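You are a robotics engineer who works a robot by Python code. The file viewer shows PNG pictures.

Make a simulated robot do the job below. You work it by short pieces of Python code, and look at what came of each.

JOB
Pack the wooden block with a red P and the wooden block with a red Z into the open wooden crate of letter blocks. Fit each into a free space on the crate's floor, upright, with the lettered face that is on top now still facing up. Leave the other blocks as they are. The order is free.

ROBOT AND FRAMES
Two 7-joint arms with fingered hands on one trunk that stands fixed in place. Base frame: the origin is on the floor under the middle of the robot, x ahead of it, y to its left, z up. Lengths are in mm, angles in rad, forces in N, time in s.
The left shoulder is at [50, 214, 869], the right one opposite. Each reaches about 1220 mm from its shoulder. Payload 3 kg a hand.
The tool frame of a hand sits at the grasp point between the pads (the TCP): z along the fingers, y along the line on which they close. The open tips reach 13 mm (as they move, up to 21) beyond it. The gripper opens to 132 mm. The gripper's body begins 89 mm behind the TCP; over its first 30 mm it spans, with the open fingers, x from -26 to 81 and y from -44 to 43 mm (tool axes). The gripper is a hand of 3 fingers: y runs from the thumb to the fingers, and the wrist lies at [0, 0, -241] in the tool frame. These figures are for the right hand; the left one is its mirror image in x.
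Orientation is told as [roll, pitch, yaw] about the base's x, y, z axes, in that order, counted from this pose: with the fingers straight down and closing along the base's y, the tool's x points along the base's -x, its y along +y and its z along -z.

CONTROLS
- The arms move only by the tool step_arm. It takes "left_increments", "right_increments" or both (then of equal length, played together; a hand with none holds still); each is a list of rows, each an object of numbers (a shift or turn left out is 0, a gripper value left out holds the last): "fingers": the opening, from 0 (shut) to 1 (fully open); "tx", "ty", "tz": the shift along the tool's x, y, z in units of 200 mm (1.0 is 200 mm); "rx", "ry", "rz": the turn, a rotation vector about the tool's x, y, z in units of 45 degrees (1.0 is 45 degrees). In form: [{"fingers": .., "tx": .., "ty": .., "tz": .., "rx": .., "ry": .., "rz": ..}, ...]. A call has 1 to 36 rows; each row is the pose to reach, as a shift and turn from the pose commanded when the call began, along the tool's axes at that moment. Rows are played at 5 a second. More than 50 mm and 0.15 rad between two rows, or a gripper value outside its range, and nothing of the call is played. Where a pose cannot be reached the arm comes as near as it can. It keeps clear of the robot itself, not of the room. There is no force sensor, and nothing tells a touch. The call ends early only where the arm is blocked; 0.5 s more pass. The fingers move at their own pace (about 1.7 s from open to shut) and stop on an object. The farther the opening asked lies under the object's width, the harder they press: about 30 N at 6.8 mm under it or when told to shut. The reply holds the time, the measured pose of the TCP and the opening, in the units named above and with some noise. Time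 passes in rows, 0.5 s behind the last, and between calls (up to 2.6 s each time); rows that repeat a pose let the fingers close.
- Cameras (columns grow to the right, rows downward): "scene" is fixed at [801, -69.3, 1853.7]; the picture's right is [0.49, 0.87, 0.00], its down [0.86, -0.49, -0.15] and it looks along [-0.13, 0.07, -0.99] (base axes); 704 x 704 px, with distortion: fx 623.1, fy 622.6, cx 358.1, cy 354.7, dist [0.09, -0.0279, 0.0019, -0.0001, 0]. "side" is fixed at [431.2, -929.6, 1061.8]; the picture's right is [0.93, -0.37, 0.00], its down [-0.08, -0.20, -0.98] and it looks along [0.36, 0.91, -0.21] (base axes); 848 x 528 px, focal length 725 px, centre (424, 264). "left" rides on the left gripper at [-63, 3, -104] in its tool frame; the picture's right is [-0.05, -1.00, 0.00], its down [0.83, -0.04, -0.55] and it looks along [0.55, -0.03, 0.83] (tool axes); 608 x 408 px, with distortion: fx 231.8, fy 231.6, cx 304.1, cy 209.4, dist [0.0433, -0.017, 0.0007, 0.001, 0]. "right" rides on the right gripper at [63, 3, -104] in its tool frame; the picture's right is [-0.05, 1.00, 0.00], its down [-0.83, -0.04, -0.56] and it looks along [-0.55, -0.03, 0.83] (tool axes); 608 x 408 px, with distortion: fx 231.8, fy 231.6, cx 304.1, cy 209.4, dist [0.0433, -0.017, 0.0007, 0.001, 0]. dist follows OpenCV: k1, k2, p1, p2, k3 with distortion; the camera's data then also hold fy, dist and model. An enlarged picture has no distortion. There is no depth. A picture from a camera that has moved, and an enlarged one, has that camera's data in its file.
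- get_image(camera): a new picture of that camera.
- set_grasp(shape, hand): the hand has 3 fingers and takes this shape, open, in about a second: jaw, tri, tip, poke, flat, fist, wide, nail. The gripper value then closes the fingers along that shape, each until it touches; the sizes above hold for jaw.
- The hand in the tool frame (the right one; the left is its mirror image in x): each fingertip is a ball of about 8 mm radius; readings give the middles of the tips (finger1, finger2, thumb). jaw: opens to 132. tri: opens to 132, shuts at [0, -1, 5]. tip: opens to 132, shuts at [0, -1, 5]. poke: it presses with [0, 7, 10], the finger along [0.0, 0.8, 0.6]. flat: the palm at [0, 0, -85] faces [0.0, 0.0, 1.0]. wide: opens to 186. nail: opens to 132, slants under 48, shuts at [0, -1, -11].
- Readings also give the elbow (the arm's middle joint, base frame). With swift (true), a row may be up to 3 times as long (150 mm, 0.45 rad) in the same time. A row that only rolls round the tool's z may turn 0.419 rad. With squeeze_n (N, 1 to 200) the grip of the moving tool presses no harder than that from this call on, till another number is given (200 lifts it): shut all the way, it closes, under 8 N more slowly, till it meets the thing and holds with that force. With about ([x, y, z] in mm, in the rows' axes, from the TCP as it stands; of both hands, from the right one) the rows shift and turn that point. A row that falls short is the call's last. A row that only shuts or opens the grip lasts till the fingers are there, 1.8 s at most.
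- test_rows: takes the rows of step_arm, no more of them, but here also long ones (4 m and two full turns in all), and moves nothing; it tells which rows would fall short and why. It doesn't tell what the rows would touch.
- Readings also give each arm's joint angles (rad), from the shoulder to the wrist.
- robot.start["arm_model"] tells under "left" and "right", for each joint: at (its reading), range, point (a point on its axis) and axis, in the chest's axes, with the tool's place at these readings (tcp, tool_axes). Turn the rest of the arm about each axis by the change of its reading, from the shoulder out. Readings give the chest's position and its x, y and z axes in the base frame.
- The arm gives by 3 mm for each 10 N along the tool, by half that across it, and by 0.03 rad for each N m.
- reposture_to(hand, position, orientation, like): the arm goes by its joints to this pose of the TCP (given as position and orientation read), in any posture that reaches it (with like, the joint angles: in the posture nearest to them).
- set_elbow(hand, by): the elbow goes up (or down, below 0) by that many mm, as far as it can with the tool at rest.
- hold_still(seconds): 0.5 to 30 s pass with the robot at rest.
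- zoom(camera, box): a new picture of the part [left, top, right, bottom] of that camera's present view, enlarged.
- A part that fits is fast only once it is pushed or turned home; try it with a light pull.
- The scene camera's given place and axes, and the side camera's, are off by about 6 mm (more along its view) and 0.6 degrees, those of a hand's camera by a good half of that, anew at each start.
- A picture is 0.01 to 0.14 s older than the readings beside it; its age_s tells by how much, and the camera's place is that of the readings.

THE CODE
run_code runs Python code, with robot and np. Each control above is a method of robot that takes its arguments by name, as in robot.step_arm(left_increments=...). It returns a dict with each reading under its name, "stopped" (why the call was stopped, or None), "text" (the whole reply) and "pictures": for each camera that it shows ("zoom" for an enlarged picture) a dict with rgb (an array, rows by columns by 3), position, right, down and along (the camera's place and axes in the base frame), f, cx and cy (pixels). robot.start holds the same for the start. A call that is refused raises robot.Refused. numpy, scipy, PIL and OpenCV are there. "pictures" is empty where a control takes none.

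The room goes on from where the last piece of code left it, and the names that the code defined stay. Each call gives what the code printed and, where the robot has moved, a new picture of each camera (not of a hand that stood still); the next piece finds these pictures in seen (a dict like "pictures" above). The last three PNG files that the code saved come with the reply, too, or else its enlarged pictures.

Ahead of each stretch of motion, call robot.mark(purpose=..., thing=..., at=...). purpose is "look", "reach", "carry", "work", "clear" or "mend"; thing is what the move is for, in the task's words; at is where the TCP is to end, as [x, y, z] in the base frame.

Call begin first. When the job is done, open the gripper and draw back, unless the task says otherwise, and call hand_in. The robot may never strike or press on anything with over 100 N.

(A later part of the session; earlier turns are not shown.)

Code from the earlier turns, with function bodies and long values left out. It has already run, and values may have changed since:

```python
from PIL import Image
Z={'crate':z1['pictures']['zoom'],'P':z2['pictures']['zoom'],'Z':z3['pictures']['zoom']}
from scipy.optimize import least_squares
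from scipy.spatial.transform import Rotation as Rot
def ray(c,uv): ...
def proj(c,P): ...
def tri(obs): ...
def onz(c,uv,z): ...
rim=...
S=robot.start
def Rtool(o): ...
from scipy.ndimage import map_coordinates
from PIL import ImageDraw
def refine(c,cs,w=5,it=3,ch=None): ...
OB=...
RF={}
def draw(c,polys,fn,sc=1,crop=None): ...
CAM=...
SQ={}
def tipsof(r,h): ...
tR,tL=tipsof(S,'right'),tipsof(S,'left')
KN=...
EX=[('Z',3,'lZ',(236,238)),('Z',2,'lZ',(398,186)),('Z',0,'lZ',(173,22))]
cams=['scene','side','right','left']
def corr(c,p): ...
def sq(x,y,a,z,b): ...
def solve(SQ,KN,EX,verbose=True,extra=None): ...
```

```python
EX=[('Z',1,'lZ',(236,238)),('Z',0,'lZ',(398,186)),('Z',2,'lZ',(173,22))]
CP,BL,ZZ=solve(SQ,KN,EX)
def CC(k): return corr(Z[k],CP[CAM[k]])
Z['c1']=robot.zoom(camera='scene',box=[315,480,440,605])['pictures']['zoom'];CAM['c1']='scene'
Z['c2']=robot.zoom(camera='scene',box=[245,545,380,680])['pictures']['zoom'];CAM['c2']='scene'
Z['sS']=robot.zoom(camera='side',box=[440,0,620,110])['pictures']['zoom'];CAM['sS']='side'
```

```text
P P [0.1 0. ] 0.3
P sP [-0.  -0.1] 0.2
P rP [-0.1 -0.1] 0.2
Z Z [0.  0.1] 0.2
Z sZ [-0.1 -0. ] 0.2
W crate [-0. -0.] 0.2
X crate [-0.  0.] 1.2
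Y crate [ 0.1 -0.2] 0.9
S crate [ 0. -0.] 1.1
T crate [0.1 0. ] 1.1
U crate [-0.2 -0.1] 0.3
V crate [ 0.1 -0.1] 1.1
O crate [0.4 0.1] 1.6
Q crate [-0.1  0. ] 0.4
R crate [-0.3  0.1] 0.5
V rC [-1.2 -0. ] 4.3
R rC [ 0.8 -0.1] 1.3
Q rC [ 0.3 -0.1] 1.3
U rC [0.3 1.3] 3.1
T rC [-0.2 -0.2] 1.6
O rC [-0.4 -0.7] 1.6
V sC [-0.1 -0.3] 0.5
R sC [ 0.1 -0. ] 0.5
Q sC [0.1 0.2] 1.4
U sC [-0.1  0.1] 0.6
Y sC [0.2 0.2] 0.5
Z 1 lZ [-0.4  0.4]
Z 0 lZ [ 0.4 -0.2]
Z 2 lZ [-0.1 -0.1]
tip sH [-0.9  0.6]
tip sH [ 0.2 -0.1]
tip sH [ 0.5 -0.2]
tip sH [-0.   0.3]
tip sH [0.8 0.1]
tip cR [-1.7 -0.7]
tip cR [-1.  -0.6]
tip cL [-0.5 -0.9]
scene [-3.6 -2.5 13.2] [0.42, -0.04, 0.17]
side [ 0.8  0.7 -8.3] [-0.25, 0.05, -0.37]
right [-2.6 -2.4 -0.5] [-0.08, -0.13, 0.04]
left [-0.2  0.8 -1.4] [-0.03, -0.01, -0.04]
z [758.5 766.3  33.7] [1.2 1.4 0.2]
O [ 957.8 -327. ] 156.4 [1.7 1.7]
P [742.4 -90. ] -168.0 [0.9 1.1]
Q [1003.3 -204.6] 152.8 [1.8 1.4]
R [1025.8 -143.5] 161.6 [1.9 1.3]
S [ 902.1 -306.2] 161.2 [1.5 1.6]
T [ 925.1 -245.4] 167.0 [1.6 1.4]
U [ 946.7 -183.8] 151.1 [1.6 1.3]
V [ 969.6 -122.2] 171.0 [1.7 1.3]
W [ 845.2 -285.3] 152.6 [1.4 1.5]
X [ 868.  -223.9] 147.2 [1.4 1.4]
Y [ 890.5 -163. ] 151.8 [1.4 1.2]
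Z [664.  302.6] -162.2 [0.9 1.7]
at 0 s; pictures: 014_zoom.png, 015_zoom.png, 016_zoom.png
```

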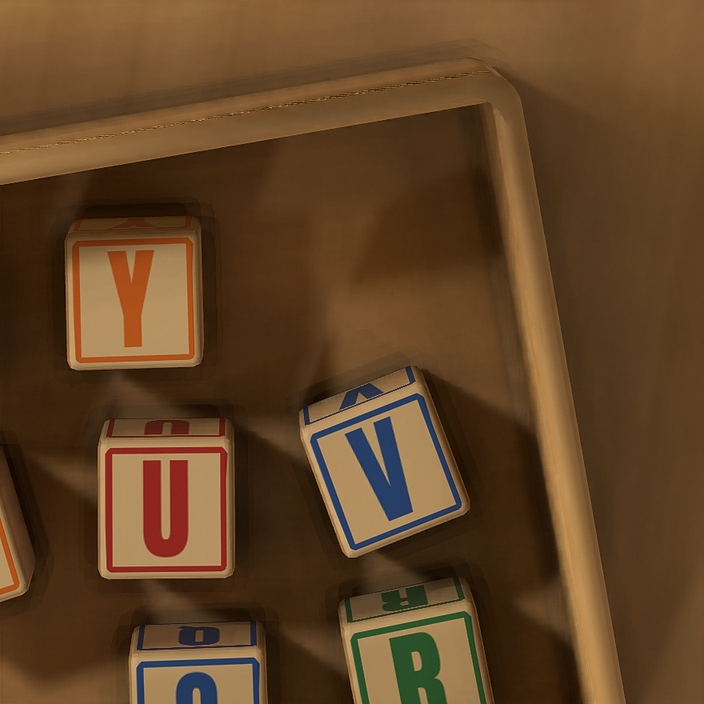

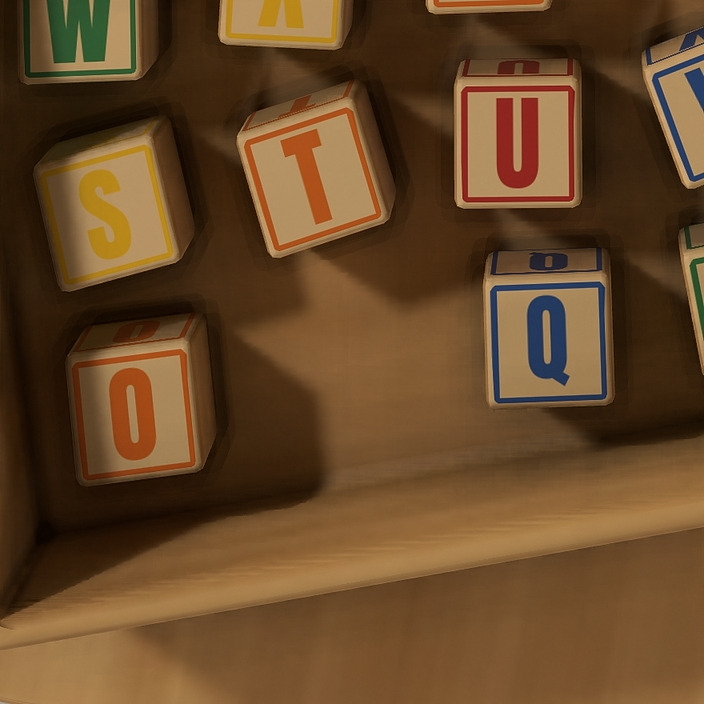

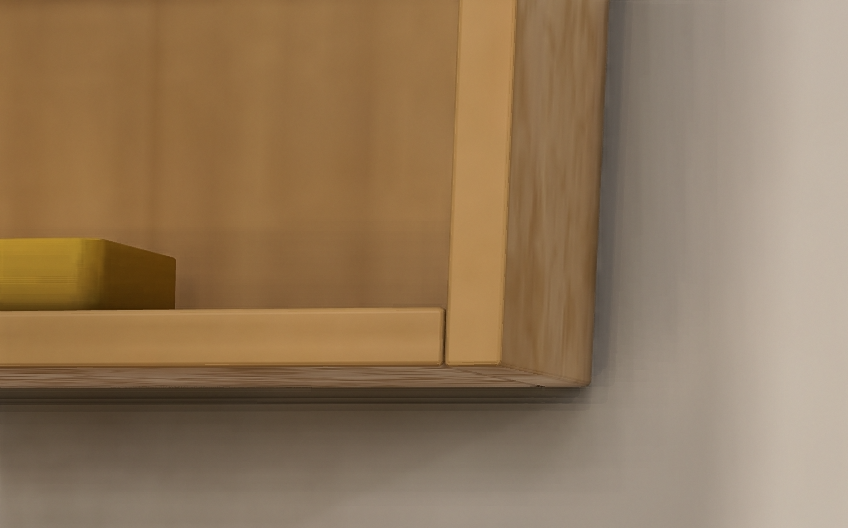

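```python
for i in range(4):
    print('rim',tri([(CC(k),rim[k][i]) for k in rim]))
print('shelf corner',tri([(CC('sS'),(445,308)),(CC('0scene'),(520,558))]))
zs=tri([(CC('sS'),(445,308)),(CC('0scene'),(520,558))])[0][2]
for uv in [(520,558),(546,330),(572,150)]: print('shelf edge',onz(CC('0scene'),uv,zs))
# block size: bottom corner of P
c=CC('sP')
for uv in [(391,402),(536,370),(301,352)]:
    print([onz(c,uv,z) for z in (718,720,722)])
print(sq(*BL['P'],720,38.5))
zr=806
ci=[onz(CC('crate'),uv,zr) for uv in [(49,204),(565,118),(628,505),(103,597)]]
co=[onz(CC('crate'),uv,zr) for uv in [(35,195),(576,103),(648,519),(91,615)]]
print(np.array(ci),np.array(co))
print('floor corners',[onz(CC('crate'),uv,728) for uv in [(618,470),(124,553)]])
pl=[proj(CC('sP'),sq(*BL['P'],z,38.5)) for z in (720,758.5)]
draw(Z['sP'],pl,'dbg_a.png',1.5)
pl=[proj(CC('P'),sq(*BL['P'],z,38.5)) for z in (720,758.5)]
draw(Z['P'],pl,'dbg_b.png',2,crop=[200,220,440,460])
```

```text
rim (array([ 784.5, -312. ,  808.8]), [1.2, 0.8, 1.7])
rim (array([885.9, -37.1, 807.1]), [3.6, 1.1, 2.6])
rim (array([1088.4, -111.4,  808.3]), [0.6, 1.0, 1.2])
rim (array([ 986.3, -385.9,  808.4]), [0.4, 0.5, 0.7])
shelf corner (array([ 980.6,   28.1, 1119.3]), [0.6, 0.6])
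shelf edge [ 980.1   28.3 1119.3]
shelf edge [ 778.8  191.4 1119.3]
shelf edge [ 604.9  336.4 1119.3]
[array([ 728.7, -110.5,  718. ]), array([ 726.9, -115.3,  720. ]), array([ 725.2, -120.1,  722. ])]
[array([ 765.7, -103.6,  718. ]), array([ 763.7, -108.4,  720. ]), array([ 761.8, -113.2,  722. ])]
[array([720. , -74.6, 718. ]), array([718.3, -79.6, 720. ]), array([716.7, -84.6, 722. ])]
[[ 727.6 -112.9  720. ]
 [ 719.5  -75.2  720. ]
 [ 757.2  -67.2  720. ]
 [ 765.2 -104.8  720. ]]
[[ 790.4 -310.4  806. ]
 [ 890.1  -42.6  806. ]
 [1080.5 -115.   806. ]
 [ 982.9 -379.5  806. ]] [[ 782.4 -314.8  806. ]
 [ 886.1  -33.3  806. ]
 [1091.8 -109.4  806. ]
 [ 987.7 -389.2  806. ]]
floor corners [array([1082.7, -113.7,  728. ]), array([ 982.2, -381.3,  728. ])]
at 0 s; pictures: dbg_a.png, dbg_b.png
```

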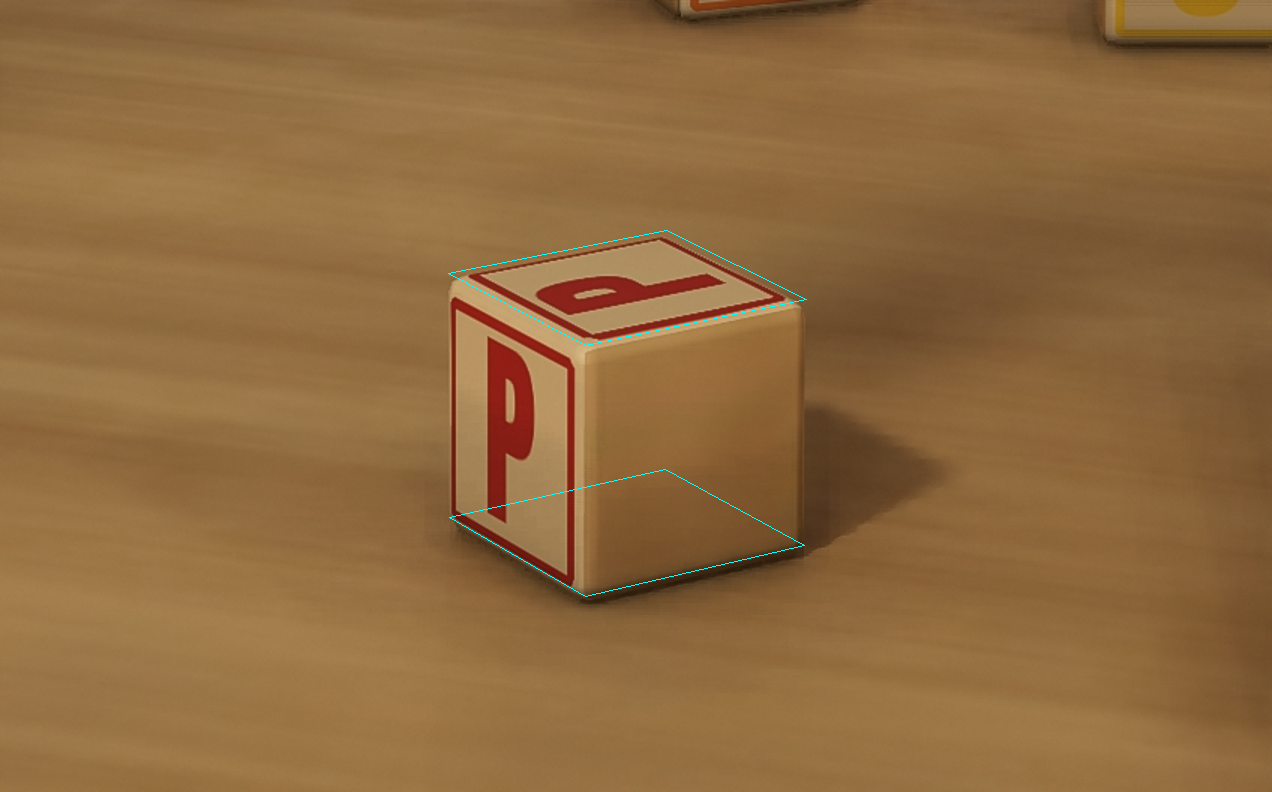

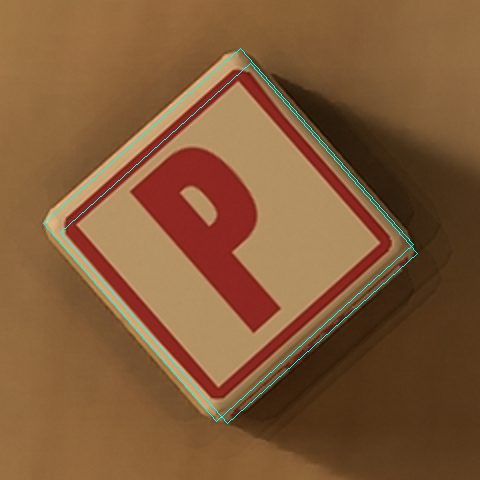

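```python
def Ryaw(yaw,pitch=0,roll=0):
    # degrees; pitch>0: the fingers point ahead (wrist drawn back along the yawed -x)
    return Rot.from_euler('xyz',[roll,-pitch,yaw],degrees=True).as_matrix()@np.diag([-1.,1,-1])
CUR={h:(np.array(S[h+'_position']),Rtool(S[h+'_orientation'])) for h in('left','right')}
def mkrow(cur,p,R,f=None):
    p0,R0=cur
    t=R0.T@(np.array(p,float)-p0)/200;r=Rot.from_matrix(R0.T@R).as_rotvec()/(np.pi/4)
    d=dict(tx=float(t[0]),ty=float(t[1]),tz=float(t[2]),rx=float(r[0]),ry=float(r[1]),rz=float(r[2]))
    if f is not None: d['fingers']=float(f)
    return d
def test(h,poses):
    r=robot.test_rows(**{h+'_increments':[mkrow(CUR[h],p,R) for p,R in poses]})
    return r
r=test('right',[((742,-90,850),Ryaw(12)),((742,-90,742),Ryaw(12)),((742,-90,880),Ryaw(12)),((980,-266,880),Ryaw(-20)),((980,-266,750),Ryaw(-20))])
print(r)
r=test('left',[((664,303,800),Ryaw(18,20)),((664,303,742),Ryaw(18,20)),((650,200,880),Ryaw(12,20)),((912,-101,880),Ryaw(-20,20)),((912,-101,750),Ryaw(-20,20))])
print(r)
```

```text
{'stopped': None, 'text': 'right hand would fall short: row 4, 5 (row 4: joint 6 at its end (1 is at the shoulder); short by 173.0 mm and 0.332 rad; no clear posture reaches the last pose from here; it does with the tool turned by [0.227, -0.471, 0.0] rad about the base axes)\nright fingertips at the last pose, as now bent (base frame): [[995.0, -193.0, 746.0], [1018.0, -201.0, 746.0], [955.0, -337.0, 747.0]]', 'right hand would fall short': 'row 4, 5 (row 4: joint 6 at its end (1 is at the shoulder); short by 173.0 mm and 0.332 rad; no clear posture reaches the last pose from here; it does with the tool turned by [0.227, -0.471, 0.0] rad about the base axes)', 'right fingertips at the last pose, as now bent (base frame)': [[995.0, -193.0, 746.0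], [1018.0, -201.0, 746.0], [955.0, -337.0, 747.0]], 'pictures': {}}
{'stopped': None, 'text': "left hand would fall short: row 4, 5 (row 4: the arm can't take that pose from this posture; short by 25.0 mm and 0.035 rad; no clear posture reaches the last pose from here; it does with the tool turned by [0.105, -0.227, 0.07] rad about the base axes)\nleft fingertips at the last pose, as now bent (base frame): [[950.0, -36.0, 750.0], [929.0, -29.0, 742.0], [888.0, -172.0, 747.0]]", 'left hand would fall short': "row 4, 5 (row 4: the arm can't take that pose from this posture; short by 25.0 mm and 0.035 rad; no clear posture reaches the last pose from here; it does with the tool turned by [0.105, -0.227, 0.07] rad about the base axes)", 'left fingertips at the last pose, as now bent (base frame)': [[950.0, -36.0, 750.0], [929.0, -29.0, 742.0], [888.0, -172.0, 747.0]], 'pictures': {}}
at 0 s; pictures: scene, side
```

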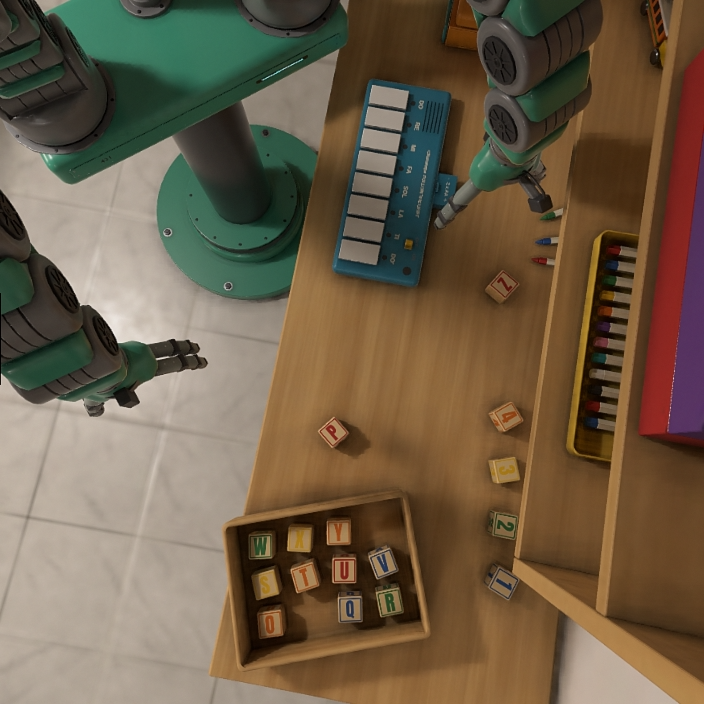

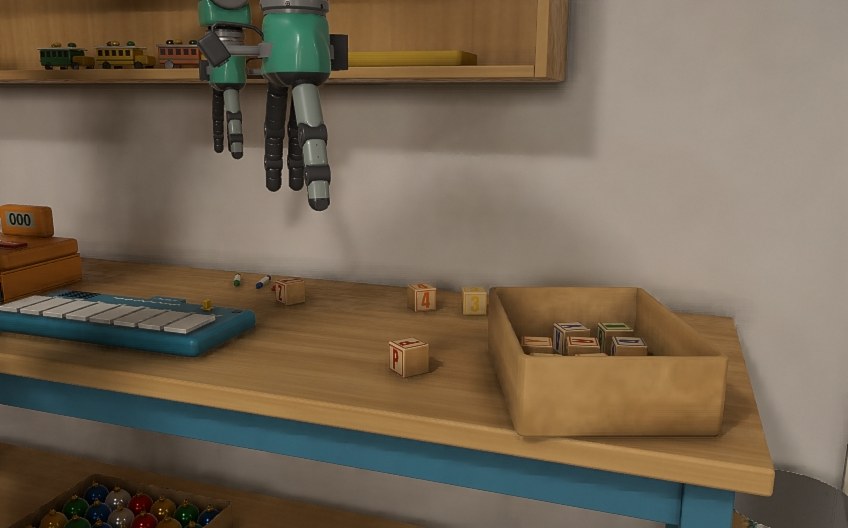

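```python
O0=np.array([790.4,-310.4]);ang=np.radians(-20.4)
U=np.array([np.cos(ang),np.sin(ang)]);V=np.array([-np.sin(ang),np.cos(ang)])
def uv(p): d=np.array(p)[...,:2]-O0; return np.stack([d@U,d@V],-1)
def xyz(u,v,z): return np.r_[O0+u*U+v*V,z]
for n in BL: print(n,uv(BL[n][:2]),(np.degrees(BL[n][2]-ang)+45)%90-45)
print(uv(np.array(ci)))
def ok(h,poses):
    r=test(h,poses);s=r.get(h+' hand would fall short');return (s is None), (s or r['text'])
for h,name,(u,v) in [('right','A',(165,108)),('right','B',(52,240)),('left','B',(52,240))]:
    for z in (752,850):
        for t in range(0,50,3):
            p=xyz(u,v,z);R=Ryaw(-20.4,t)
            g,s=ok(h,[(xyz(u-150,v,850),R),(p,R)])
            if g: print(h,name,z,'tilt',t,s[:100],'| prev:',last[:130]);break
            last=s
```

```text
O [162.7  42.8] -3.2401189675146327
P [-121.8  189.8] 32.44410713301073
Q [162.7 173.4] -6.752255615449428
R [162.5 238.5] 2.0445243679069165
S [103.3  42.8] 1.6273633029666428
T [103.6 107.8] 7.38541726193418
U [102.4 173.2] -8.50521239744242
V [102.3 238.9] 11.416592550272554
W [42.6 42.6] -7.023157826294096
X [ 42.6 108.1] -12.41913311497882
Y [ 42.4 173. ] -7.820957714082169
Z [-332.1  530.5] 38.22689299808451
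[[  0.    0.1]
 [  0.1 285.8]
 [203.8 284.2]
 [204.5   2.3]]
right A 752 tilt 27 every row is in reach
right fingertips at the last pose, as now bent (base frame): [[1002.0, -195.0, | prev: row 2 (row 2: the arm can't take that pose from this posture; short by 15.0 mm and 0.0 rad; no clear posture reaches the last pose
right A 850 tilt 30 every row is in reach
right fingertips at the last pose, as now bent (base frame): [[1002.0, -195.0, | prev: row 2 (row 2: the arm can't take that pose from this posture; short by 5.0 mm and 0.0 rad; no clear posture reaches the last pose 
right B 752 tilt 18 every row is in reach
right fingertips at the last pose, as now bent (base frame): [[941.0, -31.0, 7 | prev: row 2 (row 2: the arm can't take that pose from this posture; short by 5.0 mm and 0.0 rad; no clear posture reaches the last pose 
right B 850 tilt 18 every row is in reach
right fingertips at the last pose, as now bent (base frame): [[941.0, -31.0, 8 | prev: row 2 (row 2: the arm can't take that pose from this posture; short by 15.0 mm and 0.0 rad; no clear posture reaches the last pose
left B 752 tilt 24 every row is in reach
left fingertips at the last pose, as now bent (base frame): [[961.0, -39.0, 75 | prev: row 2 (row 2: the arm can't take that pose from this posture; short by 17.0 mm and 0.0 rad; no clear posture reaches the last pose
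left B 850 tilt 27 every row is in reach
left fingertips at the last pose, as now bent (base frame): [[961.0, -39.0, 85 | prev: row 2 (row 2: the arm can't take that pose from this posture; short by 7.0 mm and 0.0 rad; no clear posture reaches the last pose
at 0 s; pictures: scene, side
```

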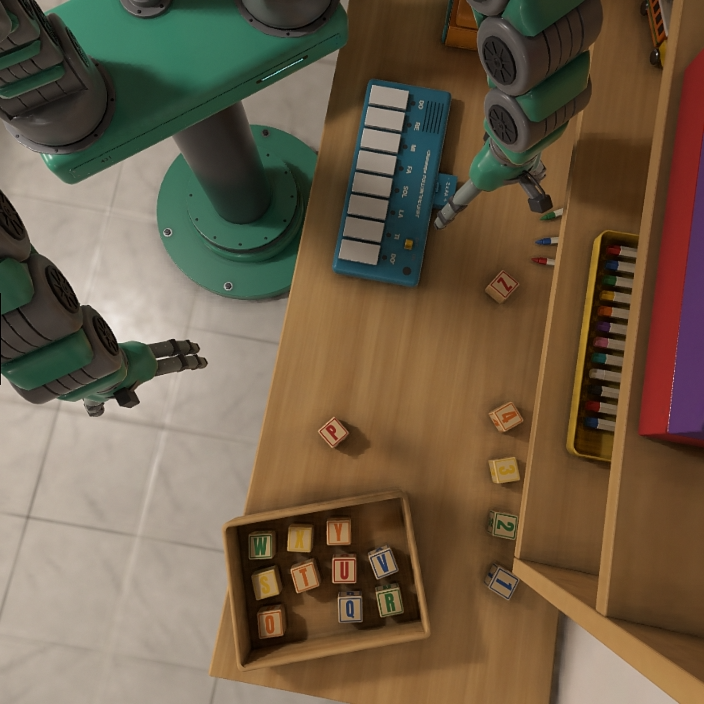

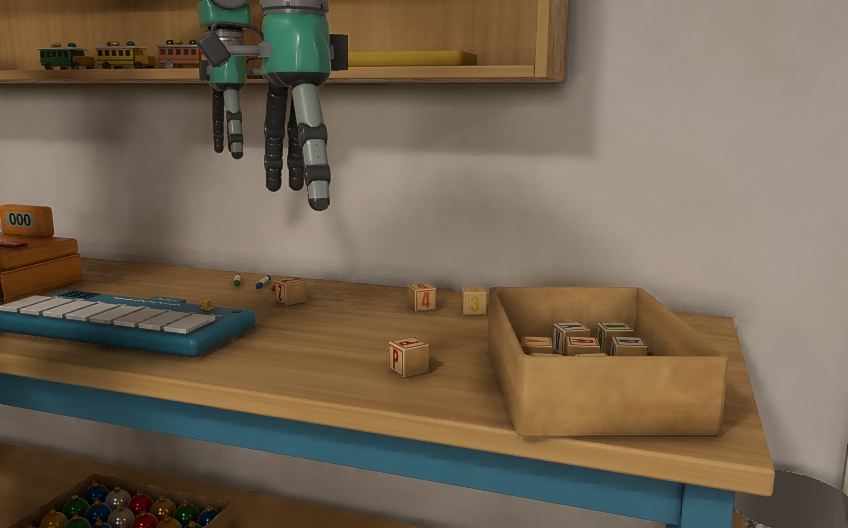

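```python
from scipy.interpolate import CubicSpline, PchipInterpolator
from scipy.spatial.transform import Slerp
FING={'left':1.0,'right':1.0}
def path(h,wps,vmax=36,wmax=.11,nmin=3,ease=(1,1)):
    p0,R0=CUR[h]
    P=[p0]+[np.array(w[0],float) for w in wps];Rs=[R0]+[w[1] for w in wps]
    F=[FING[h]]
    for w in wps: F.append(w[2] if len(w)>2 and w[2] is not None else F[-1])
    rv=np.array([Rot.from_matrix(R@R0.T).as_rotvec() for R in Rs])
    s=[0]
    for i in range(1,len(P)):
        s.append(s[-1]+max(np.linalg.norm(P[i]-P[i-1])/vmax,np.linalg.norm(rv[i]-rv[i-1])/wmax,1e-3))
    s=np.array(s);fp=PchipInterpolator(s,np.array(P)) if len(P)>2 else (lambda t:P[0]+(P[1]-P[0])*t/s[-1])
    fr=PchipInterpolator(s,rv) if len(P)>2 else (lambda t:rv[1]*t/s[-1])
    for N in range(max(nmin,int(s[-1])),60):
        k=np.arange(N)+.5
        w=np.minimum(1,np.minimum((k+.3)/2.8 if ease[0] else 1,(N-k+.1)/3.5 if ease[1] else 1))*np.ones(N)
        t=np.cumsum(w)/w.sum()*s[-1]
        out=[(np.array(fp(x)),Rot.from_rotvec(fr(x)).as_matrix()@R0,float(np.interp(x,s,F))) for x in t]
        pp=[p0]+[o[0] for o in out];rr=[R0]+[o[1] for o in out]
        if max(np.linalg.norm(pp[i+1]-pp[i]) for i in range(N))<=vmax*1.15 and max(Rot.from_matrix(rr[i+1]@rr[i].T).magnitude() for i in range(N))<=wmax*1.15: return out
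LOG=[]
def check(h,out):
    r=robot.test_rows(**{h+'_increments':[mkrow(CUR[h],p,R) for p,R,f in out]})
    return r.get(h+' hand would fall short')
def play(h,out,usef=True,**kw):
    rows=[mkrow(CUR[h],p,R,f if usef else None) for p,R,f in out]
    r=robot.step_arm(**{h+'_increments':rows},**kw)
    CUR[h]=(out[-1][0],out[-1][1])
    if usef: FING[h]=out[-1][2]
    LOG.append(r);report(h,r);return r
def report(h,r):
    p=np.array(r[h+'_position']);R=Rtool(r[h+'_orientation'])
    print('stopped',r['stopped'],'t',r['t'],'pos',p,'err',p-CUR[h][0],'roterr deg',np.degrees(Rot.from_matrix(R@CUR[h][1].T).as_rotvec()).round(2).tolist())
    print('gap',r[h+'_finger_gap'],'tips',r[h+'_fingertips'],'q',r[h+'_joint angles'],'elbow',r[h+'_elbow'])
    for k in r:
        if 'short' in k: print(k,r[k])
TP=30
RP=Ryaw(np.degrees(BL['P'][2])+180,TP)
gP=np.r_[BL['P'][:2],744.5]-11*RP[:,2]
preP=gP-62*RP[:,2]
RA=Ryaw(-20.4,TP)
print(gP,preP)
print(ok('right',[(preP,RP),(gP,RP),(gP+[0,0,110],RP),(xyz(60,140,855),RA),(xyz(150,108,835),RA),(xyz(160,108,800),RA),(xyz(160,108,760),RA)]))
out=path('right',[(preP-55*RP[:,2]+[0,-12,0],Ryaw(11,27),.56),(preP,RP,.53)])
print(len(out),check('right',out))
if check('right',out) is None:
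    robot.mark(purpose='reach',thing='wooden block with a red P',at=gP.tolist())
    r=play('right',out)
```

```text
[737.  -91.2 754. ] [706.7 -97.6 807.7]
(True, 'every row is in reach\nright fingertips at the last pose, as now bent (base frame): [[998.0, -194.0, 750.0], [1017.0, -201.0, 762.0], [955.0, -337.0, 757.0]]')
11 None
stopped None t 2.7 pos [708.5 -97.8 807.9] err [ 1.8 -0.2  0.2] roterr deg [-0.09, -0.04, 0.16]
gap 65.7 tips [[12.6, 40.9, 4.8], [-12.6, 41.7, 4.8], [-0.2, -42.3, 4.6]] q [-0.178, 0.216, 0.023, 0.483, -0.052, 0.012, -1.592] elbow [438.4, -153.1, 1268.5]
at 3 s; pictures: scene, right, side
```

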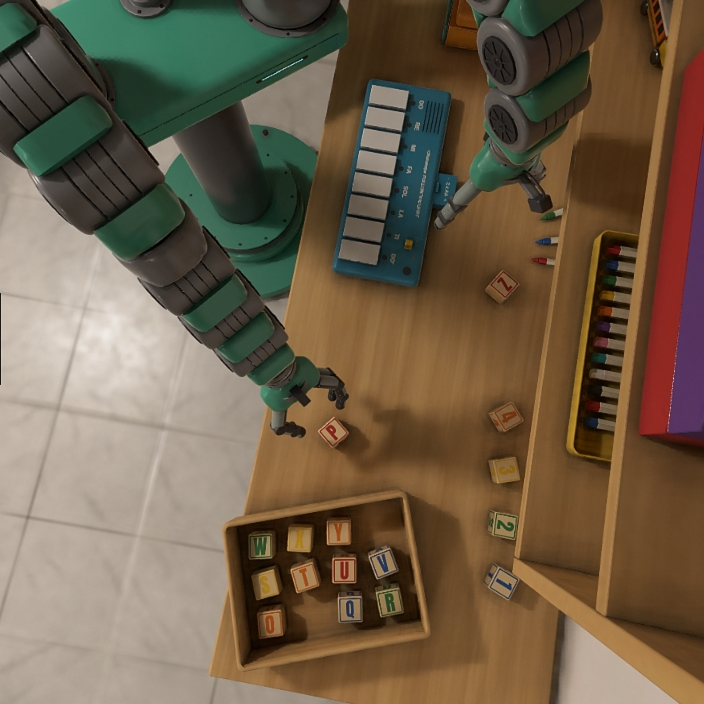

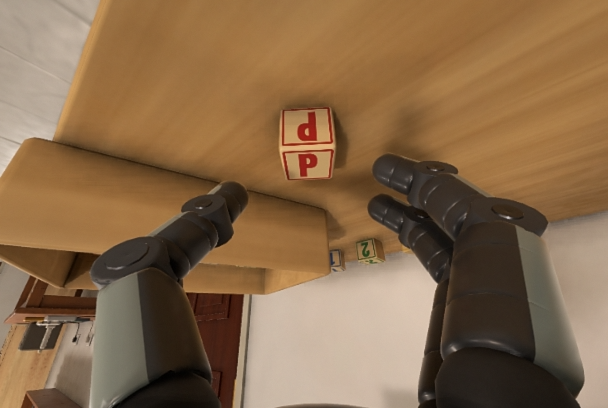

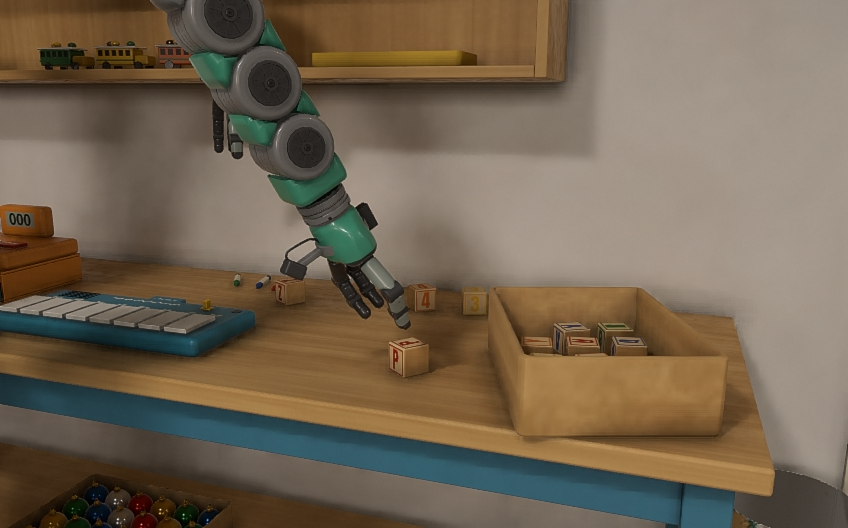

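```python
Z['rP2']=robot.zoom(camera='right',box=[250,90,370,195])['pictures']['zoom'];CAM['rP2']='right'
Z['cH2']=robot.zoom(camera='scene',box=[245,340,365,460])['pictures']['zoom'];CAM['cH2']='scene'
Z['sH2']=robot.zoom(camera='side',box=[260,190,460,340])['pictures']['zoom'];CAM['sH2']='side'
r2=r
print(proj(CC('rP2'),sq(*BL['P'],ZZ[0],ZZ[2])))
t2=tipsof(r,'right')
print(proj(CC('cH2'),t2),proj(CC('sH2'),t2))
```

```text
[[202.6 253.5]
 [393.9 244.1]
 [383.3 350.9]
 [222.3 358.2]]
[[519.8 328.2]
 [571.6 379.8]
 [323.  552.4]] [[439.9 427.9]
 [489.5 386.4]
 [584.3 461.1]]
at 3 s; pictures: 080_zoom.png, 081_zoom.png, 082_zoom.png
```

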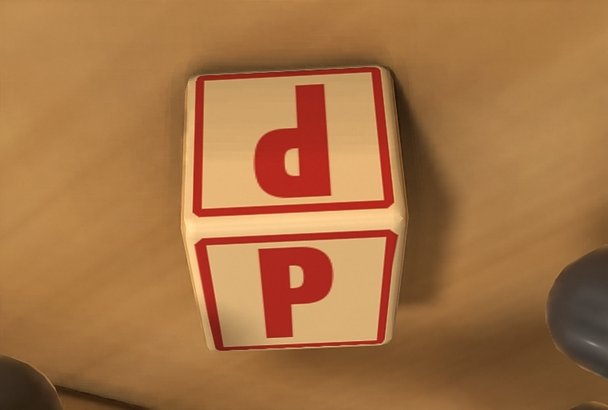

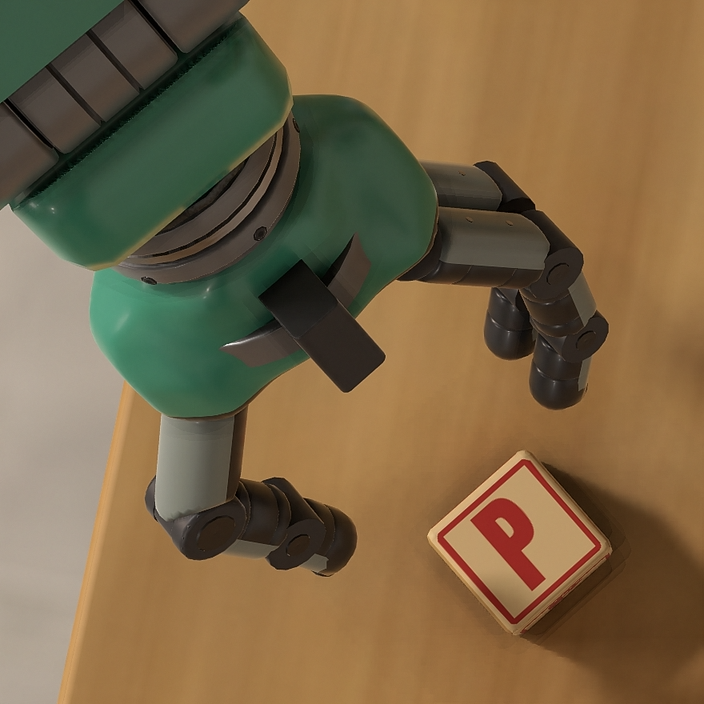

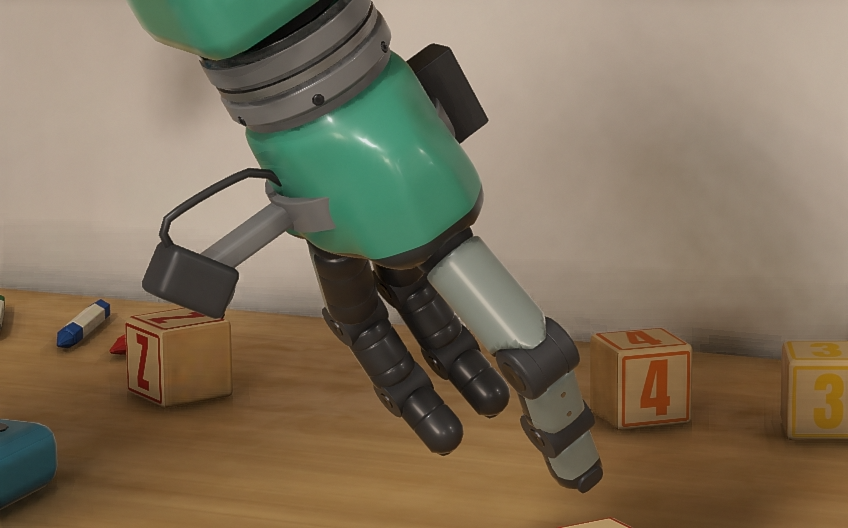

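```python
def tool(r,h): return np.array(r[h+'_position']),Rtool(r[h+'_orientation'])
def ontoolx(c,uv_,r,h,x):
    p,R=tool(r,h);o,d=ray(c,uv_);o=R.T@(o-p);d=R.T@d
    return o+d*(x-o[0])/d[0]
SQ['P','rP2']=refine(Z['rP2'],[(199,241),(393,233),(382,342),(217,348)],6)
print(SQ['P','rP2'])
KN2=KN+[('cH2',t2[0],(511,333),1.),('cH2',t2[1],(557,383),1.),('cH2',t2[2],(329,546),1.),('sH2',t2[0],(437,428),1.),('sH2',t2[1],(484,392),1.),('sH2',t2[2],(577,467),1.)]
CP,BL,ZZ=solve(SQ,KN2,EX,verbose=False)
for nm,u_,x in [('f k1',(562,275),-23),('f k2',(588,342),-22),('f tip',(557,383),-12.6),('t k1',(217,536),-10.5),('t k2',(298,549),-9.5),('t tip',(329,546),0),('tbase',(205,412),0),('fbase',(420,245),-12)]:
    print(nm,ontoolx(CC('cH2'),u_,r2,'right',x))
Z['r2']=seen['right'];CAM['r2']='right'
for nm,u_,x in [('f k1',(509,212),23),('f k2',(434,167),22),('t k1',(123,256),10.5),('t k2',(201,202),9.5)]:
    print('hand cam',nm,ontoolx(CC('r2'),u_,r2,'right',x))
for nm,u_,x in [('f k1',(519,213),23),('f k2',(485,168),22),('t k1',(128,254),10.5),('t k2',(140,206),9.5)]:
    print('open',nm,ontoolx(CC('0right'),u_,S,'right',x))
```

```text
[[199.9 242. ]
 [391.7 233.1]
 [380.4 342. ]
 [219.3 349.1]]
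scene [-3.6 -4.1 12.4] [0.32, 0.03, 0.07]
side [ 1.9  0.7 -8. ] [-0.22, 0.02, -0.46]
right [-1.2  0.3 -0.1] [0.02, -0.19, -0.15]
left [-0.8  0.6 -2. ] [-0.01, -0.05, -0.08]
z [758.5 766.6  33.7] [0.7 0.9 0.1]
O [ 959.7 -325.7] 156.4 [1.1 1.1]
P [743.6 -89.1] -167.9 [0.6 0.8]
Q [1005.  -203.2] 152.9 [1.1 1. ]
R [1027.5 -142.1] 161.7 [1.1 1. ]
S [ 903.8 -305.2] 161.3 [1.  1.1]
T [ 926.8 -244.2] 167.1 [1. 1.]
U [ 948.3 -182.5] 151.2 [1.  0.9]
V [ 971.1 -120.9] 171.1 [1.  0.9]
W [ 846.8 -284.2] 152.7 [0.9 1. ]
X [ 869.6 -222.8] 147.3 [0.9 1. ]
Y [ 891.9 -161.8] 151.9 [0.8 0.9]
Z [664.6 303.8] -162.1 [0.7 1.3]
f k1 [-23.   57.5 -48.8]
f k2 [-22.   52.  -15.4]
f tip [-12.6  38.8   3.3]
t k1 [-10.5 -57.6 -46.7]
t k2 [ -9.5 -45.1 -15.7]
t tip [  0.  -39.3   6.9]
tbase [  0.  -37.4 -77.4]
fbase [-12.   33.7 -85.9]
hand cam f k1 [ 23.   58.  -48.2]
hand cam f k2 [ 22.   53.5 -13.2]
hand cam t k1 [ 10.5 -61.6 -47.3]
hand cam t k2 [  9.5 -49.  -12.3]
open f k1 [ 23.   56.3 -53.3]
open f k2 [ 22.   66.7 -23.4]
open t k1 [ 10.5 -56.2 -50.3]
open t k2 [  9.5 -71.4 -19.4]
at 3 s; pictures: none, as the robot has not moved
```

```python
Z['rT']=robot.zoom(camera='right',box=[50,160,290,400])['pictures']['zoom'];CAM['rT']='right'
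Z['rF']=robot.zoom(camera='right',box=[350,130,600,330])['pictures']['zoom'];CAM['rF']='right'
Z['lF']=robot.zoom(camera='left',box=[0,140,260,320])['pictures']['zoom'];CAM['lF']='left'
```

```text
at 3 s; pictures: 083_zoom.png, 084_zoom.png, 085_zoom.png
```

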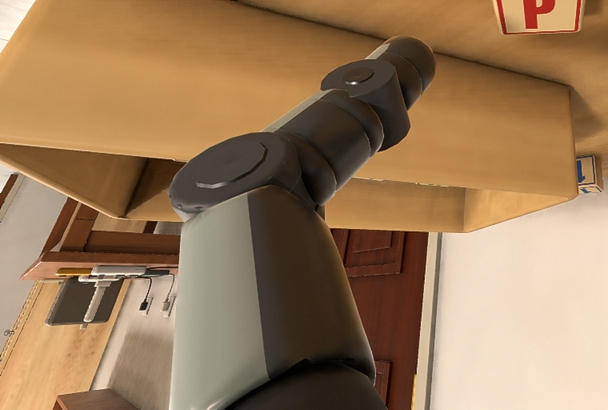

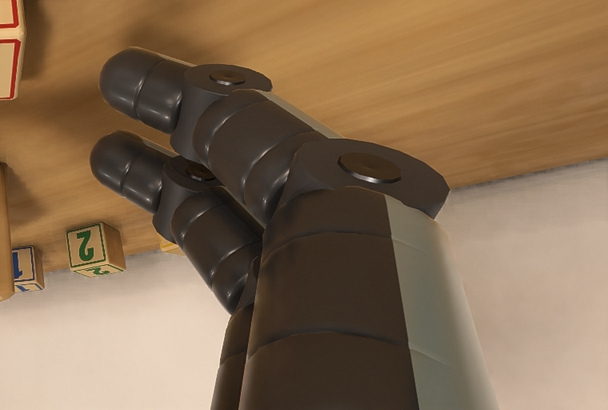

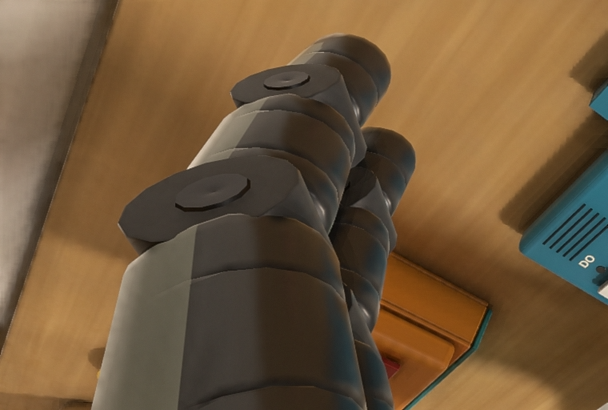

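```python
p2,R2=tool(r2,'right')
for nm,ob in [('fk1',[('rF',(369,167)),('sH2',(332,326))]),('fk2',[('rF',(227,77)),('sH2',(388,402))]),('tk1',[('rT',(231,164)),('sH2',(513,375))]),('tk2',[('rT',(354,77)),('sH2',(535,436))]),('ftip',[('rF',(137,82)),('sH2',(437,428))]),('ttip',[('rT',(405,66)),('sH2',(577,467))])]:
    P,e=tri([(CC(k),u_) for k,u_ in ob]);print(nm,R2.T@(P-p2),e)
for x in (23,24,25):
    print(x,'fk1',ontoolx(CC('rF'),(369,167),r2,'right',x),'edge',ontoolx(CC('rF'),(447,187),r2,'right',x-1),'fk2',ontoolx(CC('rF'),(227,77),r2,'right',x-1),'edge',ontoolx(CC('rF'),(272,84),r2,'right',x-2))
    print('  open k1',ontoolx(CC('lF'),(212,192),S,'left',-x),'k2',ontoolx(CC('lF'),(286,80),S,'left',-x+1))
for x in (11,12,13):
    print(x,'tk1',ontoolx(CC('rT'),(231,164),r2,'right',x),'edge',ontoolx(CC('rT'),(171,195),r2,'right',x-1),'tk2',ontoolx(CC('rT'),(354,77),r2,'right',x-1),'edge',ontoolx(CC('rT'),(321,86),r2,'right',x-2))
```

```text
fk1 [ 21.9  59.2 -46.5] [0.1, 0.1]
fk2 [19.4 56.7 -8.6] [0.3, 0.3]
tk1 [ 11.9 -58.4 -48.7] [0.1, 0.1]
tk2 [ 11.5 -46.3 -18. ] [0.1, 0.1]
ftip [12.5 43.   5.6] [0.5, 0.5]
ttip [  1.6 -41.7   4.9] [0.5, 0.5]
23 fk1 [ 23.   57.8 -47.9] edge [ 22.   65.8 -51.8] fk2 [ 22.   53.9 -13.5] edge [ 21.   62.  -15.6]
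  open k1 [-23.   60.9 -54.8] k2 [-22.   72.6 -23. ]
24 fk1 [ 24.   56.4 -49.3] edge [ 23.   64.2 -53.1] fk2 [ 23.   52.7 -15.6] edge [ 22.   60.6 -17.7]
  open k1 [-24.   59.5 -56. ] k2 [-23.  71. -25.]
25 fk1 [ 25.   55.1 -50.6] edge [ 24.   62.7 -54.3] fk2 [ 24.   51.4 -17.8] edge [ 23.   59.2 -19.7]
  open k1 [-25.   58.2 -57.2] k2 [-24.   69.4 -26.9]
11 tk1 [ 11.  -59.6 -47.6] edge [ 10.  -67.1 -54.2] tk2 [ 10.  -47.8 -15.3] edge [  9.  -56.  -17.4]
12 tk1 [ 12.  -58.4 -48.7] edge [ 11.  -65.8 -55.1] tk2 [ 11.  -46.9 -17. ] edge [ 10.  -54.9 -19. ]
13 tk1 [ 13.  -57.2 -49.8] edge [ 12.  -64.5 -56.1] tk2 [ 12.  -45.9 -18.6] edge [ 11.  -53.9 -20.6]
at 3 s; pictures: none, as the robot has not moved
```

```python
# crate frame anew
def CCs(k): return CC(k)
zr=807
cin=np.array([onz(CC('crate'),u_,zr) for u_ in [(49,204),(565,118),(628,505),(103,597)]])
print(cin)
for i in range(4): print('rim',tri([(CC(k),rim[k][i]) for k in rim]))
print('inner edges c1',[uv(onz(CC('c1'),u_,z)) for u_,z in [((5,184),807),((250,142),807),((480,103),807),((497,125),807),((545,400),807),((595,690),807)]])
print('floor edge',[uv(onz(CC('c1'),u_,727)) for u_ in [(488,150),(533,420),(578,680)]],[uv(onz(CC('c2'),u_,727)) for u_ in [(50,540),(300,498),(690,436)]])
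for n in BL: print(n,uv(BL[n][:2]))
for h,sh,(u,v),z,t in [('right',(50,-214),(165,108),752,27),('right',(50,-214),(165,108),752,24),('right',(50,-214),(52,240),752,18),('right',(50,-214),(52,240),752,15),('left',(50,214),(52,240),752,24),('left',(50,214),(52,240),752,21)]:
    W=xyz(u,v,z)-241*Ryaw(-20.4,t)[:,2];print(h,t,np.hypot(W[0]-sh[0],W[1]-sh[1]),W[2])
```

```text
[[ 792.  -309.2  807. ]
 [ 891.2  -41.3  807. ]
 [1081.9 -113.5  807. ]
 [ 984.6 -378.2  807. ]]
rim (array([ 786.1, -311. ,  809.3]), [1.2, 1.2, 2.0])
rim (array([887.1, -35.9, 807.3]), [3.7, 1.2, 2.7])
rim (array([1090. , -109.8,  808.5]), [0.6, 0.7, 1.0])
rim (array([ 988.2, -384.6,  808.8]), [0.4, 0.7, 0.9])
inner edges c1 [array([  0.8, 145.4]), array([  0.4, 216.4]), array([  0.2, 283.3]), array([  7. , 287.1]), array([ 84.1, 287.6]), array([163.5, 287.9])]
floor edge [array([ 20.7, 287.7]), array([102.1, 287.6]), array([178.7, 288. ])] [array([206.7,   6.2]), array([206.9,  87.1]), array([208.2, 213.7])]
O [164.1  44.6]
P [-121.   191.1]
Q [163.8 175.2]
R [163.5 240.3]
S [104.5  44.5]
T [104.7 109.6]
U [103.4 174.9]
V [103.3 240.6]
W [43.7 44.2]
X [ 43.7 109.7]
Y [ 43.4 174.6]
Z [-332.   531.8]
right 27 830.2751841019001 966.7325723293966
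right 24 841.025548698497 972.1644552918667
right 18 814.4928774211443 981.204620427132
right 15 824.9878866818123 984.7881241356655
left 24 830.7572316726241 972.1644552918667
left 21 842.4137270950276 976.9928827858256
at 3 s; pictures: none, as the robot has not moved
```

```python
from scipy.optimize import differential_evolution, minimize
import time
HB=19.8;ZT=766.6;ZRIM=808.5
def digit_pts(x,k0,k1,k2,tip,rt,r2,r1,w2,w1):
    # spheres (centre, radius) standing in for one digit
    P=[];k0,k1,k2,tip=[np.array(a,float) for a in(k0,k1,k2,tip)]
    for a,b,ra,rb,n in[(tip,k2,rt,rt,6),(k2,k1,rt+.3,rt+.8,7),(k1,k0,r1-.5,r1,7)]:
        for t in np.linspace(0,1,n): q=a+(b-a)*t;P.append([x,q[0],q[1],ra+(rb-ra)*t])
    for k,r,w in[(k2,r2,w2),(k1,r1,w1)]:
        for a in np.linspace(0,2*np.pi,14,endpoint=False):
            for s in(-1,0,1): P.append([x+s*(w-1.5),k[0]+(r-1.5)*np.cos(a),k[1]+(r-1.5)*np.sin(a),1.5])
    return P
def hand_pts(gap):
    y=(gap+17.9)/2;e=y-28.7
    F=[digit_pts(x,(36,-92),(53+.4*e,-45),(42+.85*e,-13),(y-.4,5),8.5,9,10.5,9.5,10.5) for x in(12.6,-12.6)]
    T=digit_pts(0,(-36,-92),(-53-.4*e,-45.5),(-35.5-.85*e,-17.3),(-y-.4,4.6),9.4,9.7,11.3,11,12)
    return np.array(F[0]+F[1]+T)
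def sdbox(P,c,a,h,rr=2):
    d=P-c;ca,sa=np.cos(a),np.sin(a)
    q=np.abs(np.stack([d[:,0]*ca+d[:,1]*sa,-d[:,0]*sa+d[:,1]*ca,d[:,2]],1))-(np.array(h)-rr)
    return np.linalg.norm(np.maximum(q,0),axis=1)+np.minimum(q.max(1),0)-rr
def envs():
    E={n:(np.r_[uv(BL[n][:2]),ZT-HB],BL[n][2]-ang,(HB,HB,HB),2) for n in BL if n not in'PZ'}
    E['near']=(np.array([-4,145,ZRIM-45]),0,(4.5,152,45),3);E['far']=(np.array([211,145,ZRIM-45]),0,(4.5,152,45),3)
    E['side']=(np.array([103,292,ZRIM-45]),0,(112,4.5,45),3);E['side0']=(np.array([103,-3,ZRIM-45]),0,(112,4.5,45),3)
    return E
ENV=envs()
NEAR={'A':['O','Q','T','U','S','far'],'B':['Y','V','U','near','side']}
Rc=Rot.from_euler('z',ang).as_matrix()
def pose_c(x):
    u,v,psi,th,ph,dx,dep,drop=x
    Rb=Rot.from_euler('z',psi,degrees=True).as_matrix()
    Rl=Rot.from_euler('x',ph,degrees=True).as_matrix()@Rot.from_euler('y',-th,degrees=True).as_matrix()@np.diag([-1.,1,-1])
    Ml=np.array([dx,0,HB-dep])
    C=np.array([u,v,ZT-HB+drop])
    R=Rb@Rl;return C,Rb,Rl,Ml,C+Rb@Ml-4.8*R[:,2],R
bp=np.array([[sx*(HB-2)*a,sy*(HB-2)*b,z] for sx in(-1,1) for sy in(-1,1) for a,b in[(1,1),(1,.5),(1,0),(.5,1),(0,1),(1,.75),(.75,1),(1,.25),(.25,1)] for z in(0,)])
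def evalx(x,slot,h,opening=4,detail=False,edge=5):
    C,Rb,Rl,Ml,p,R=pose_c(x)
    g=(2*HB+17.9)/abs(Rl[1,1])-17.9
    H=hand_pts(g+opening);P=p+H[:,:3]@R.T
    B=C+bp@Rb.T;B[:,2]=ZT-HB
    cl={}
    for n in NEAR[slot]:
        cl[n]=(sdbox(P,*ENV[n])-H[:,3]).min();cl['b'+n]=(sdbox(B,*ENV[n])-2).min()
    y=(g+17.9)/2
    ct=Ml+np.array([[12.6,y,0],[-12.6,y,0],[0,-y,0]])@Rl.T
    pen=np.clip(ct[:,2]-(HB-edge),0,None).sum()+np.clip(np.abs(ct[:,0])-(HB-4.5),0,None).sum()
    W=p-241*R[:,2];Wb=xyz(*W);sh=(50,214 if h=='left' else -214)
    rch=np.hypot(Wb[0]-sh[0],Wb[1]-sh[1]);lim=828-.6*max(0,Wb[2]-972)
    pen+=max(0,rch-lim)*.5
    if detail: return {k:round(float(v),1) for k,v in cl.items()},pen,ct,rch
    return -min(cl.values())+3*pen
def opt(slot,h,psi0,drop=0,n=10,seed=0,**kw):
    rng=np.random.default_rng(seed);best=None
    u0,v0={'A':(160,109),'B':(50,238)}[slot]
    for i in range(n):
        ps=psi0+rng.uniform(-35,35)
        x0=np.array([u0+rng.uniform(-6,6),v0+rng.uniform(-6,6),ps,24*np.cos(np.radians(ps)),-24*np.sin(np.radians(ps))+rng.uniform(-8,8),0,12])
        f=lambda x:evalx(np.r_[x,drop],slot,h,**kw)
        for rep in range(2):
            o=minimize(f,x0,method='Nelder-Mead',options=dict(maxfev=350,initial_simplex=np.vstack([x0,x0+np.diag([4,4,8,4,5,2,2])])));x0=o.x
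        if best is None or o.fun<best.fun: best=o
    x=np.r_[best.x,drop];d=evalx(x,slot,h,detail=True,**kw)
    print(slot,h,psi0,'clear',round(-best.fun,1),x,d[0],'pen',round(d[1],1),'contact z',d[2][:,2]-HB,flush=True)
    return x
t0=time.time()
xa=opt('A','right',0,n=5);print(time.time()-t0)
xa2=opt('A','right',180,n=5)
xb=opt('B','left',0,n=5)
xb2=opt('B','left',180,n=5)
```

```text
A right 0 clear 3.3 [171.5 106.4  26.   27.2  -5.7  -0.1   7.9   0. ] {'O': 3.3, 'bO': 16.1, 'Q': 3.3, 'bQ': 21.3, 'T': 3.3, 'bT': 21.4, 'U': 8.9, 'bU': 45.6, 'S': 43.9, 'bS': 42.0, 'far': 12.1, 'bfar': 9.2} pen 0.0 contact z [-16.5  -5.   -5. ]
16.06852626800537
A right 180 clear 2.9 [157.5 121.9 224.  -29.9   1.8  -3.3  13.2   0. ] {'O': 2.9, 'bO': 29.8, 'Q': 2.9, 'bQ': 6.9, 'T': 2.9, 'bT': 7.2, 'U': 3.0, 'bU': 28.9, 'S': 40.0, 'bS': 45.0, 'far': 2.9, 'bfar': 21.8} pen 0.0 contact z [ -6.  -18.6 -14.1]
B left 0 clear -1.6 [ 54.3 243.7  -2.   27.2 -21.4   0.1  65.1   0. ] {'Y': 2.6, 'bY': 28.6, 'V': 28.4, 'bV': 5.9, 'U': 30.8, 'bU': 30.6, 'near': -1.6, 'bnear': 33.4, 'side': -0.9, 'bside': 23.4} pen 0.0 contact z [-81.7 -71.  -53.8]
B left 180 clear -5.1 [ 58.  240.4 208.8 -26.4   6.7  -1.2  14.    0. ] {'Y': -5.1, 'bY': 20.4, 'V': -4.8, 'bV': 0.3, 'U': 7.5, 'bU': 32.5, 'near': -5.1, 'bnear': 31.4, 'side': -5.1, 'bside': 20.9} pen 0.0 contact z [ -5.  -16.1 -17.3]
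at 3 s; pictures: none, as the robot has not moved
```

```python
_H0=hand_pts(39.5);_H1=hand_pts(49.5)
def hand_pts_f(g): return _H0+(_H1-_H0)*(g-39.5)/10
def evalx(x,slot,h,opening=4,detail=False,edge=5):
    C,Rb,Rl,Ml,p,R=pose_c(x)
    g=(2*HB+17.9)/abs(Rl[1,1])-17.9
    H=hand_pts_f(g+opening);P=p+H[:,:3]@R.T
    B=C+bp@Rb.T;B[:,2]=ZT-HB
    A=np.vstack([P,B]);rad=np.r_[H[:,3],np.full(len(B),2.)];nH=len(P)
    cl={}
    for n in NEAR[slot]:
        d=sdbox(A,*ENV[n])-rad;cl[n]=d[:nH].min();cl['b'+n]=d[nH:].min()
    y=(g+17.9)/2
    ct=Ml+np.array([[12.6,y,0],[-12.6,y,0],[0,-y,0]])@Rl.T
    pen=np.clip(ct[:,2]-(HB-edge),0,None).sum()+np.clip(np.abs(ct[:,0])-(HB-4.5),0,None).sum()+np.clip(-8-ct[:,2],0,None).sum()
    lo,hi={'A':((140,85),(190,135)),'B':((18,210),(65,270))}[slot]
    pen+=np.clip(lo-x[:2],0,None).sum()+np.clip(x[:2]-hi,0,None).sum()
    W=p-241*R[:,2];Wb=xyz(*W);sh=(50,214 if h=='left' else -214)
    rch=np.hypot(Wb[0]-sh[0],Wb[1]-sh[1]);lim=828-.6*max(0,Wb[2]-972)
    pen+=max(0,rch-lim)*.5
    if detail: return {k:round(float(v),1) for k,v in cl.items() if v<12},pen,ct,rch
    return -min(cl.values())+3*pen
t0=time.time();XB={}
for h in('left','right'):
    for ps in(0,60,120,180,240,300):
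        XB[h,ps]=opt('B',h,ps,n=3)
print(time.time()-t0)
```

```text
B left 0 clear -2.8 [ 65.  229.2  17.9  29.6  -1.3   2.6  10.6   0. ] {'Y': -1.7, 'bY': 11.4, 'V': 5.3, 'bV': -1.3, 'U': 1.2, 'near': -0.3, 'side': -2.8} pen 0.0 contact z [-17.5  -5.   -9.9]
B left 60 clear -11.2 [ 32.9 246.4  71.    6.3 -20.2   2.1  15.6   0. ] {'V': 10.9, 'near': -11.2, 'bnear': 7.8, 'side': 3.4} pen 0.0 contact z [-27.5 -24.9  -5. ]
B left 120 clear -11.8 [ 51.3 241.1 116.8 -25.3 -17.1   0.8  13.8   0. ] {'V': -7.4, 'bV': 7.2, 'near': -11.8, 'side': -3.2} pen 0.0 contact z [-17.5 -27.8  -5. ]
B left 180 clear -5.1 [ 58.  240.4 208.8 -26.4   6.7  -1.2  14.    0. ] {'Y': -5.1, 'V': -4.8, 'bV': 0.3, 'U': 7.5, 'near': -5.1, 'side': -5.1} pen 0.0 contact z [ -5.  -16.1 -17.3]
B left 240 clear -12.3 [ 44.8 223.6 242.3 -17.4  18.5   2.8  18.2   0. ] {'Y': -5.6, 'bY': 4.1, 'V': 3.6, 'U': 9.2, 'near': -12.3} pen 0.0 contact z [ -5.  -12.1 -27.8]
B left 300 clear -7.5 [ 56.9 234.1 332.5  20.6  15.2  -1.7  17.1   0. ] {'Y': -7.5, 'V': -7.5, 'bV': -0.1, 'near': -7.5, 'side': -7.5} pen 0.0 contact z [-13.5  -5.  -24.9]
B right 0 clear 1.0 [ 58.9 234.8  26.7  16.6   8.2   1.8  12.7   0. ] {'Y': 1.0, 'V': 7.8, 'bV': 1.0, 'U': 1.0, 'near': 2.0, 'side': 1.0} pen 0.0 contact z [-12.1  -5.  -16.9]
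B right 60 clear -11.7 [ 44.4 230.5  82.4   1.5 -18.9  -2.2  14.9   0. ] {'V': 2.0, 'near': -11.7} pen 0.0 contact z [-25.  -24.4  -5. ]
B right 120 clear -11.9 [ 55.7 234.4 149.9 -29.9 -12.4   4.3  13.2   0. ] {'Y': -10.3, 'V': 5.9, 'bV': 0.9, 'near': -11.9, 'side': -9.4} pen 0.0 contact z [-13.4 -25.6  -6.8]
B right 180 clear -3.6 [ 53.5 248.  209.7 -26.6  -5.9  -2.2   8.6   0. ] {'Y': -3.6, 'V': -3.6, 'bV': 3.0, 'U': 9.1, 'near': -3.6, 'side': -3.6} pen 0.0 contact z [ -6.  -17.2  -5.7]
B right 240 clear -12.3 [ 50.  238.6 254.9 -26.5  16.1   1.3  19.5   0. ] {'V': -6.7, 'bV': 6.9, 'U': 2.0, 'near': -12.3} pen 0.0 contact z [ -5.8 -16.6 -27.8]
B right 300 clear -4.9 [ 46.4 234.9 328.2  10.4  10.6   1.3  12.8   0. ] {'Y': -4.9, 'V': -2.5, 'bV': 9.9, 'near': -4.9, 'side': -4.7} pen 0.0 contact z [ -9.6  -5.2 -18.2]
22.484158992767334
at 3 s; pictures: none, as the robot has not moved
```

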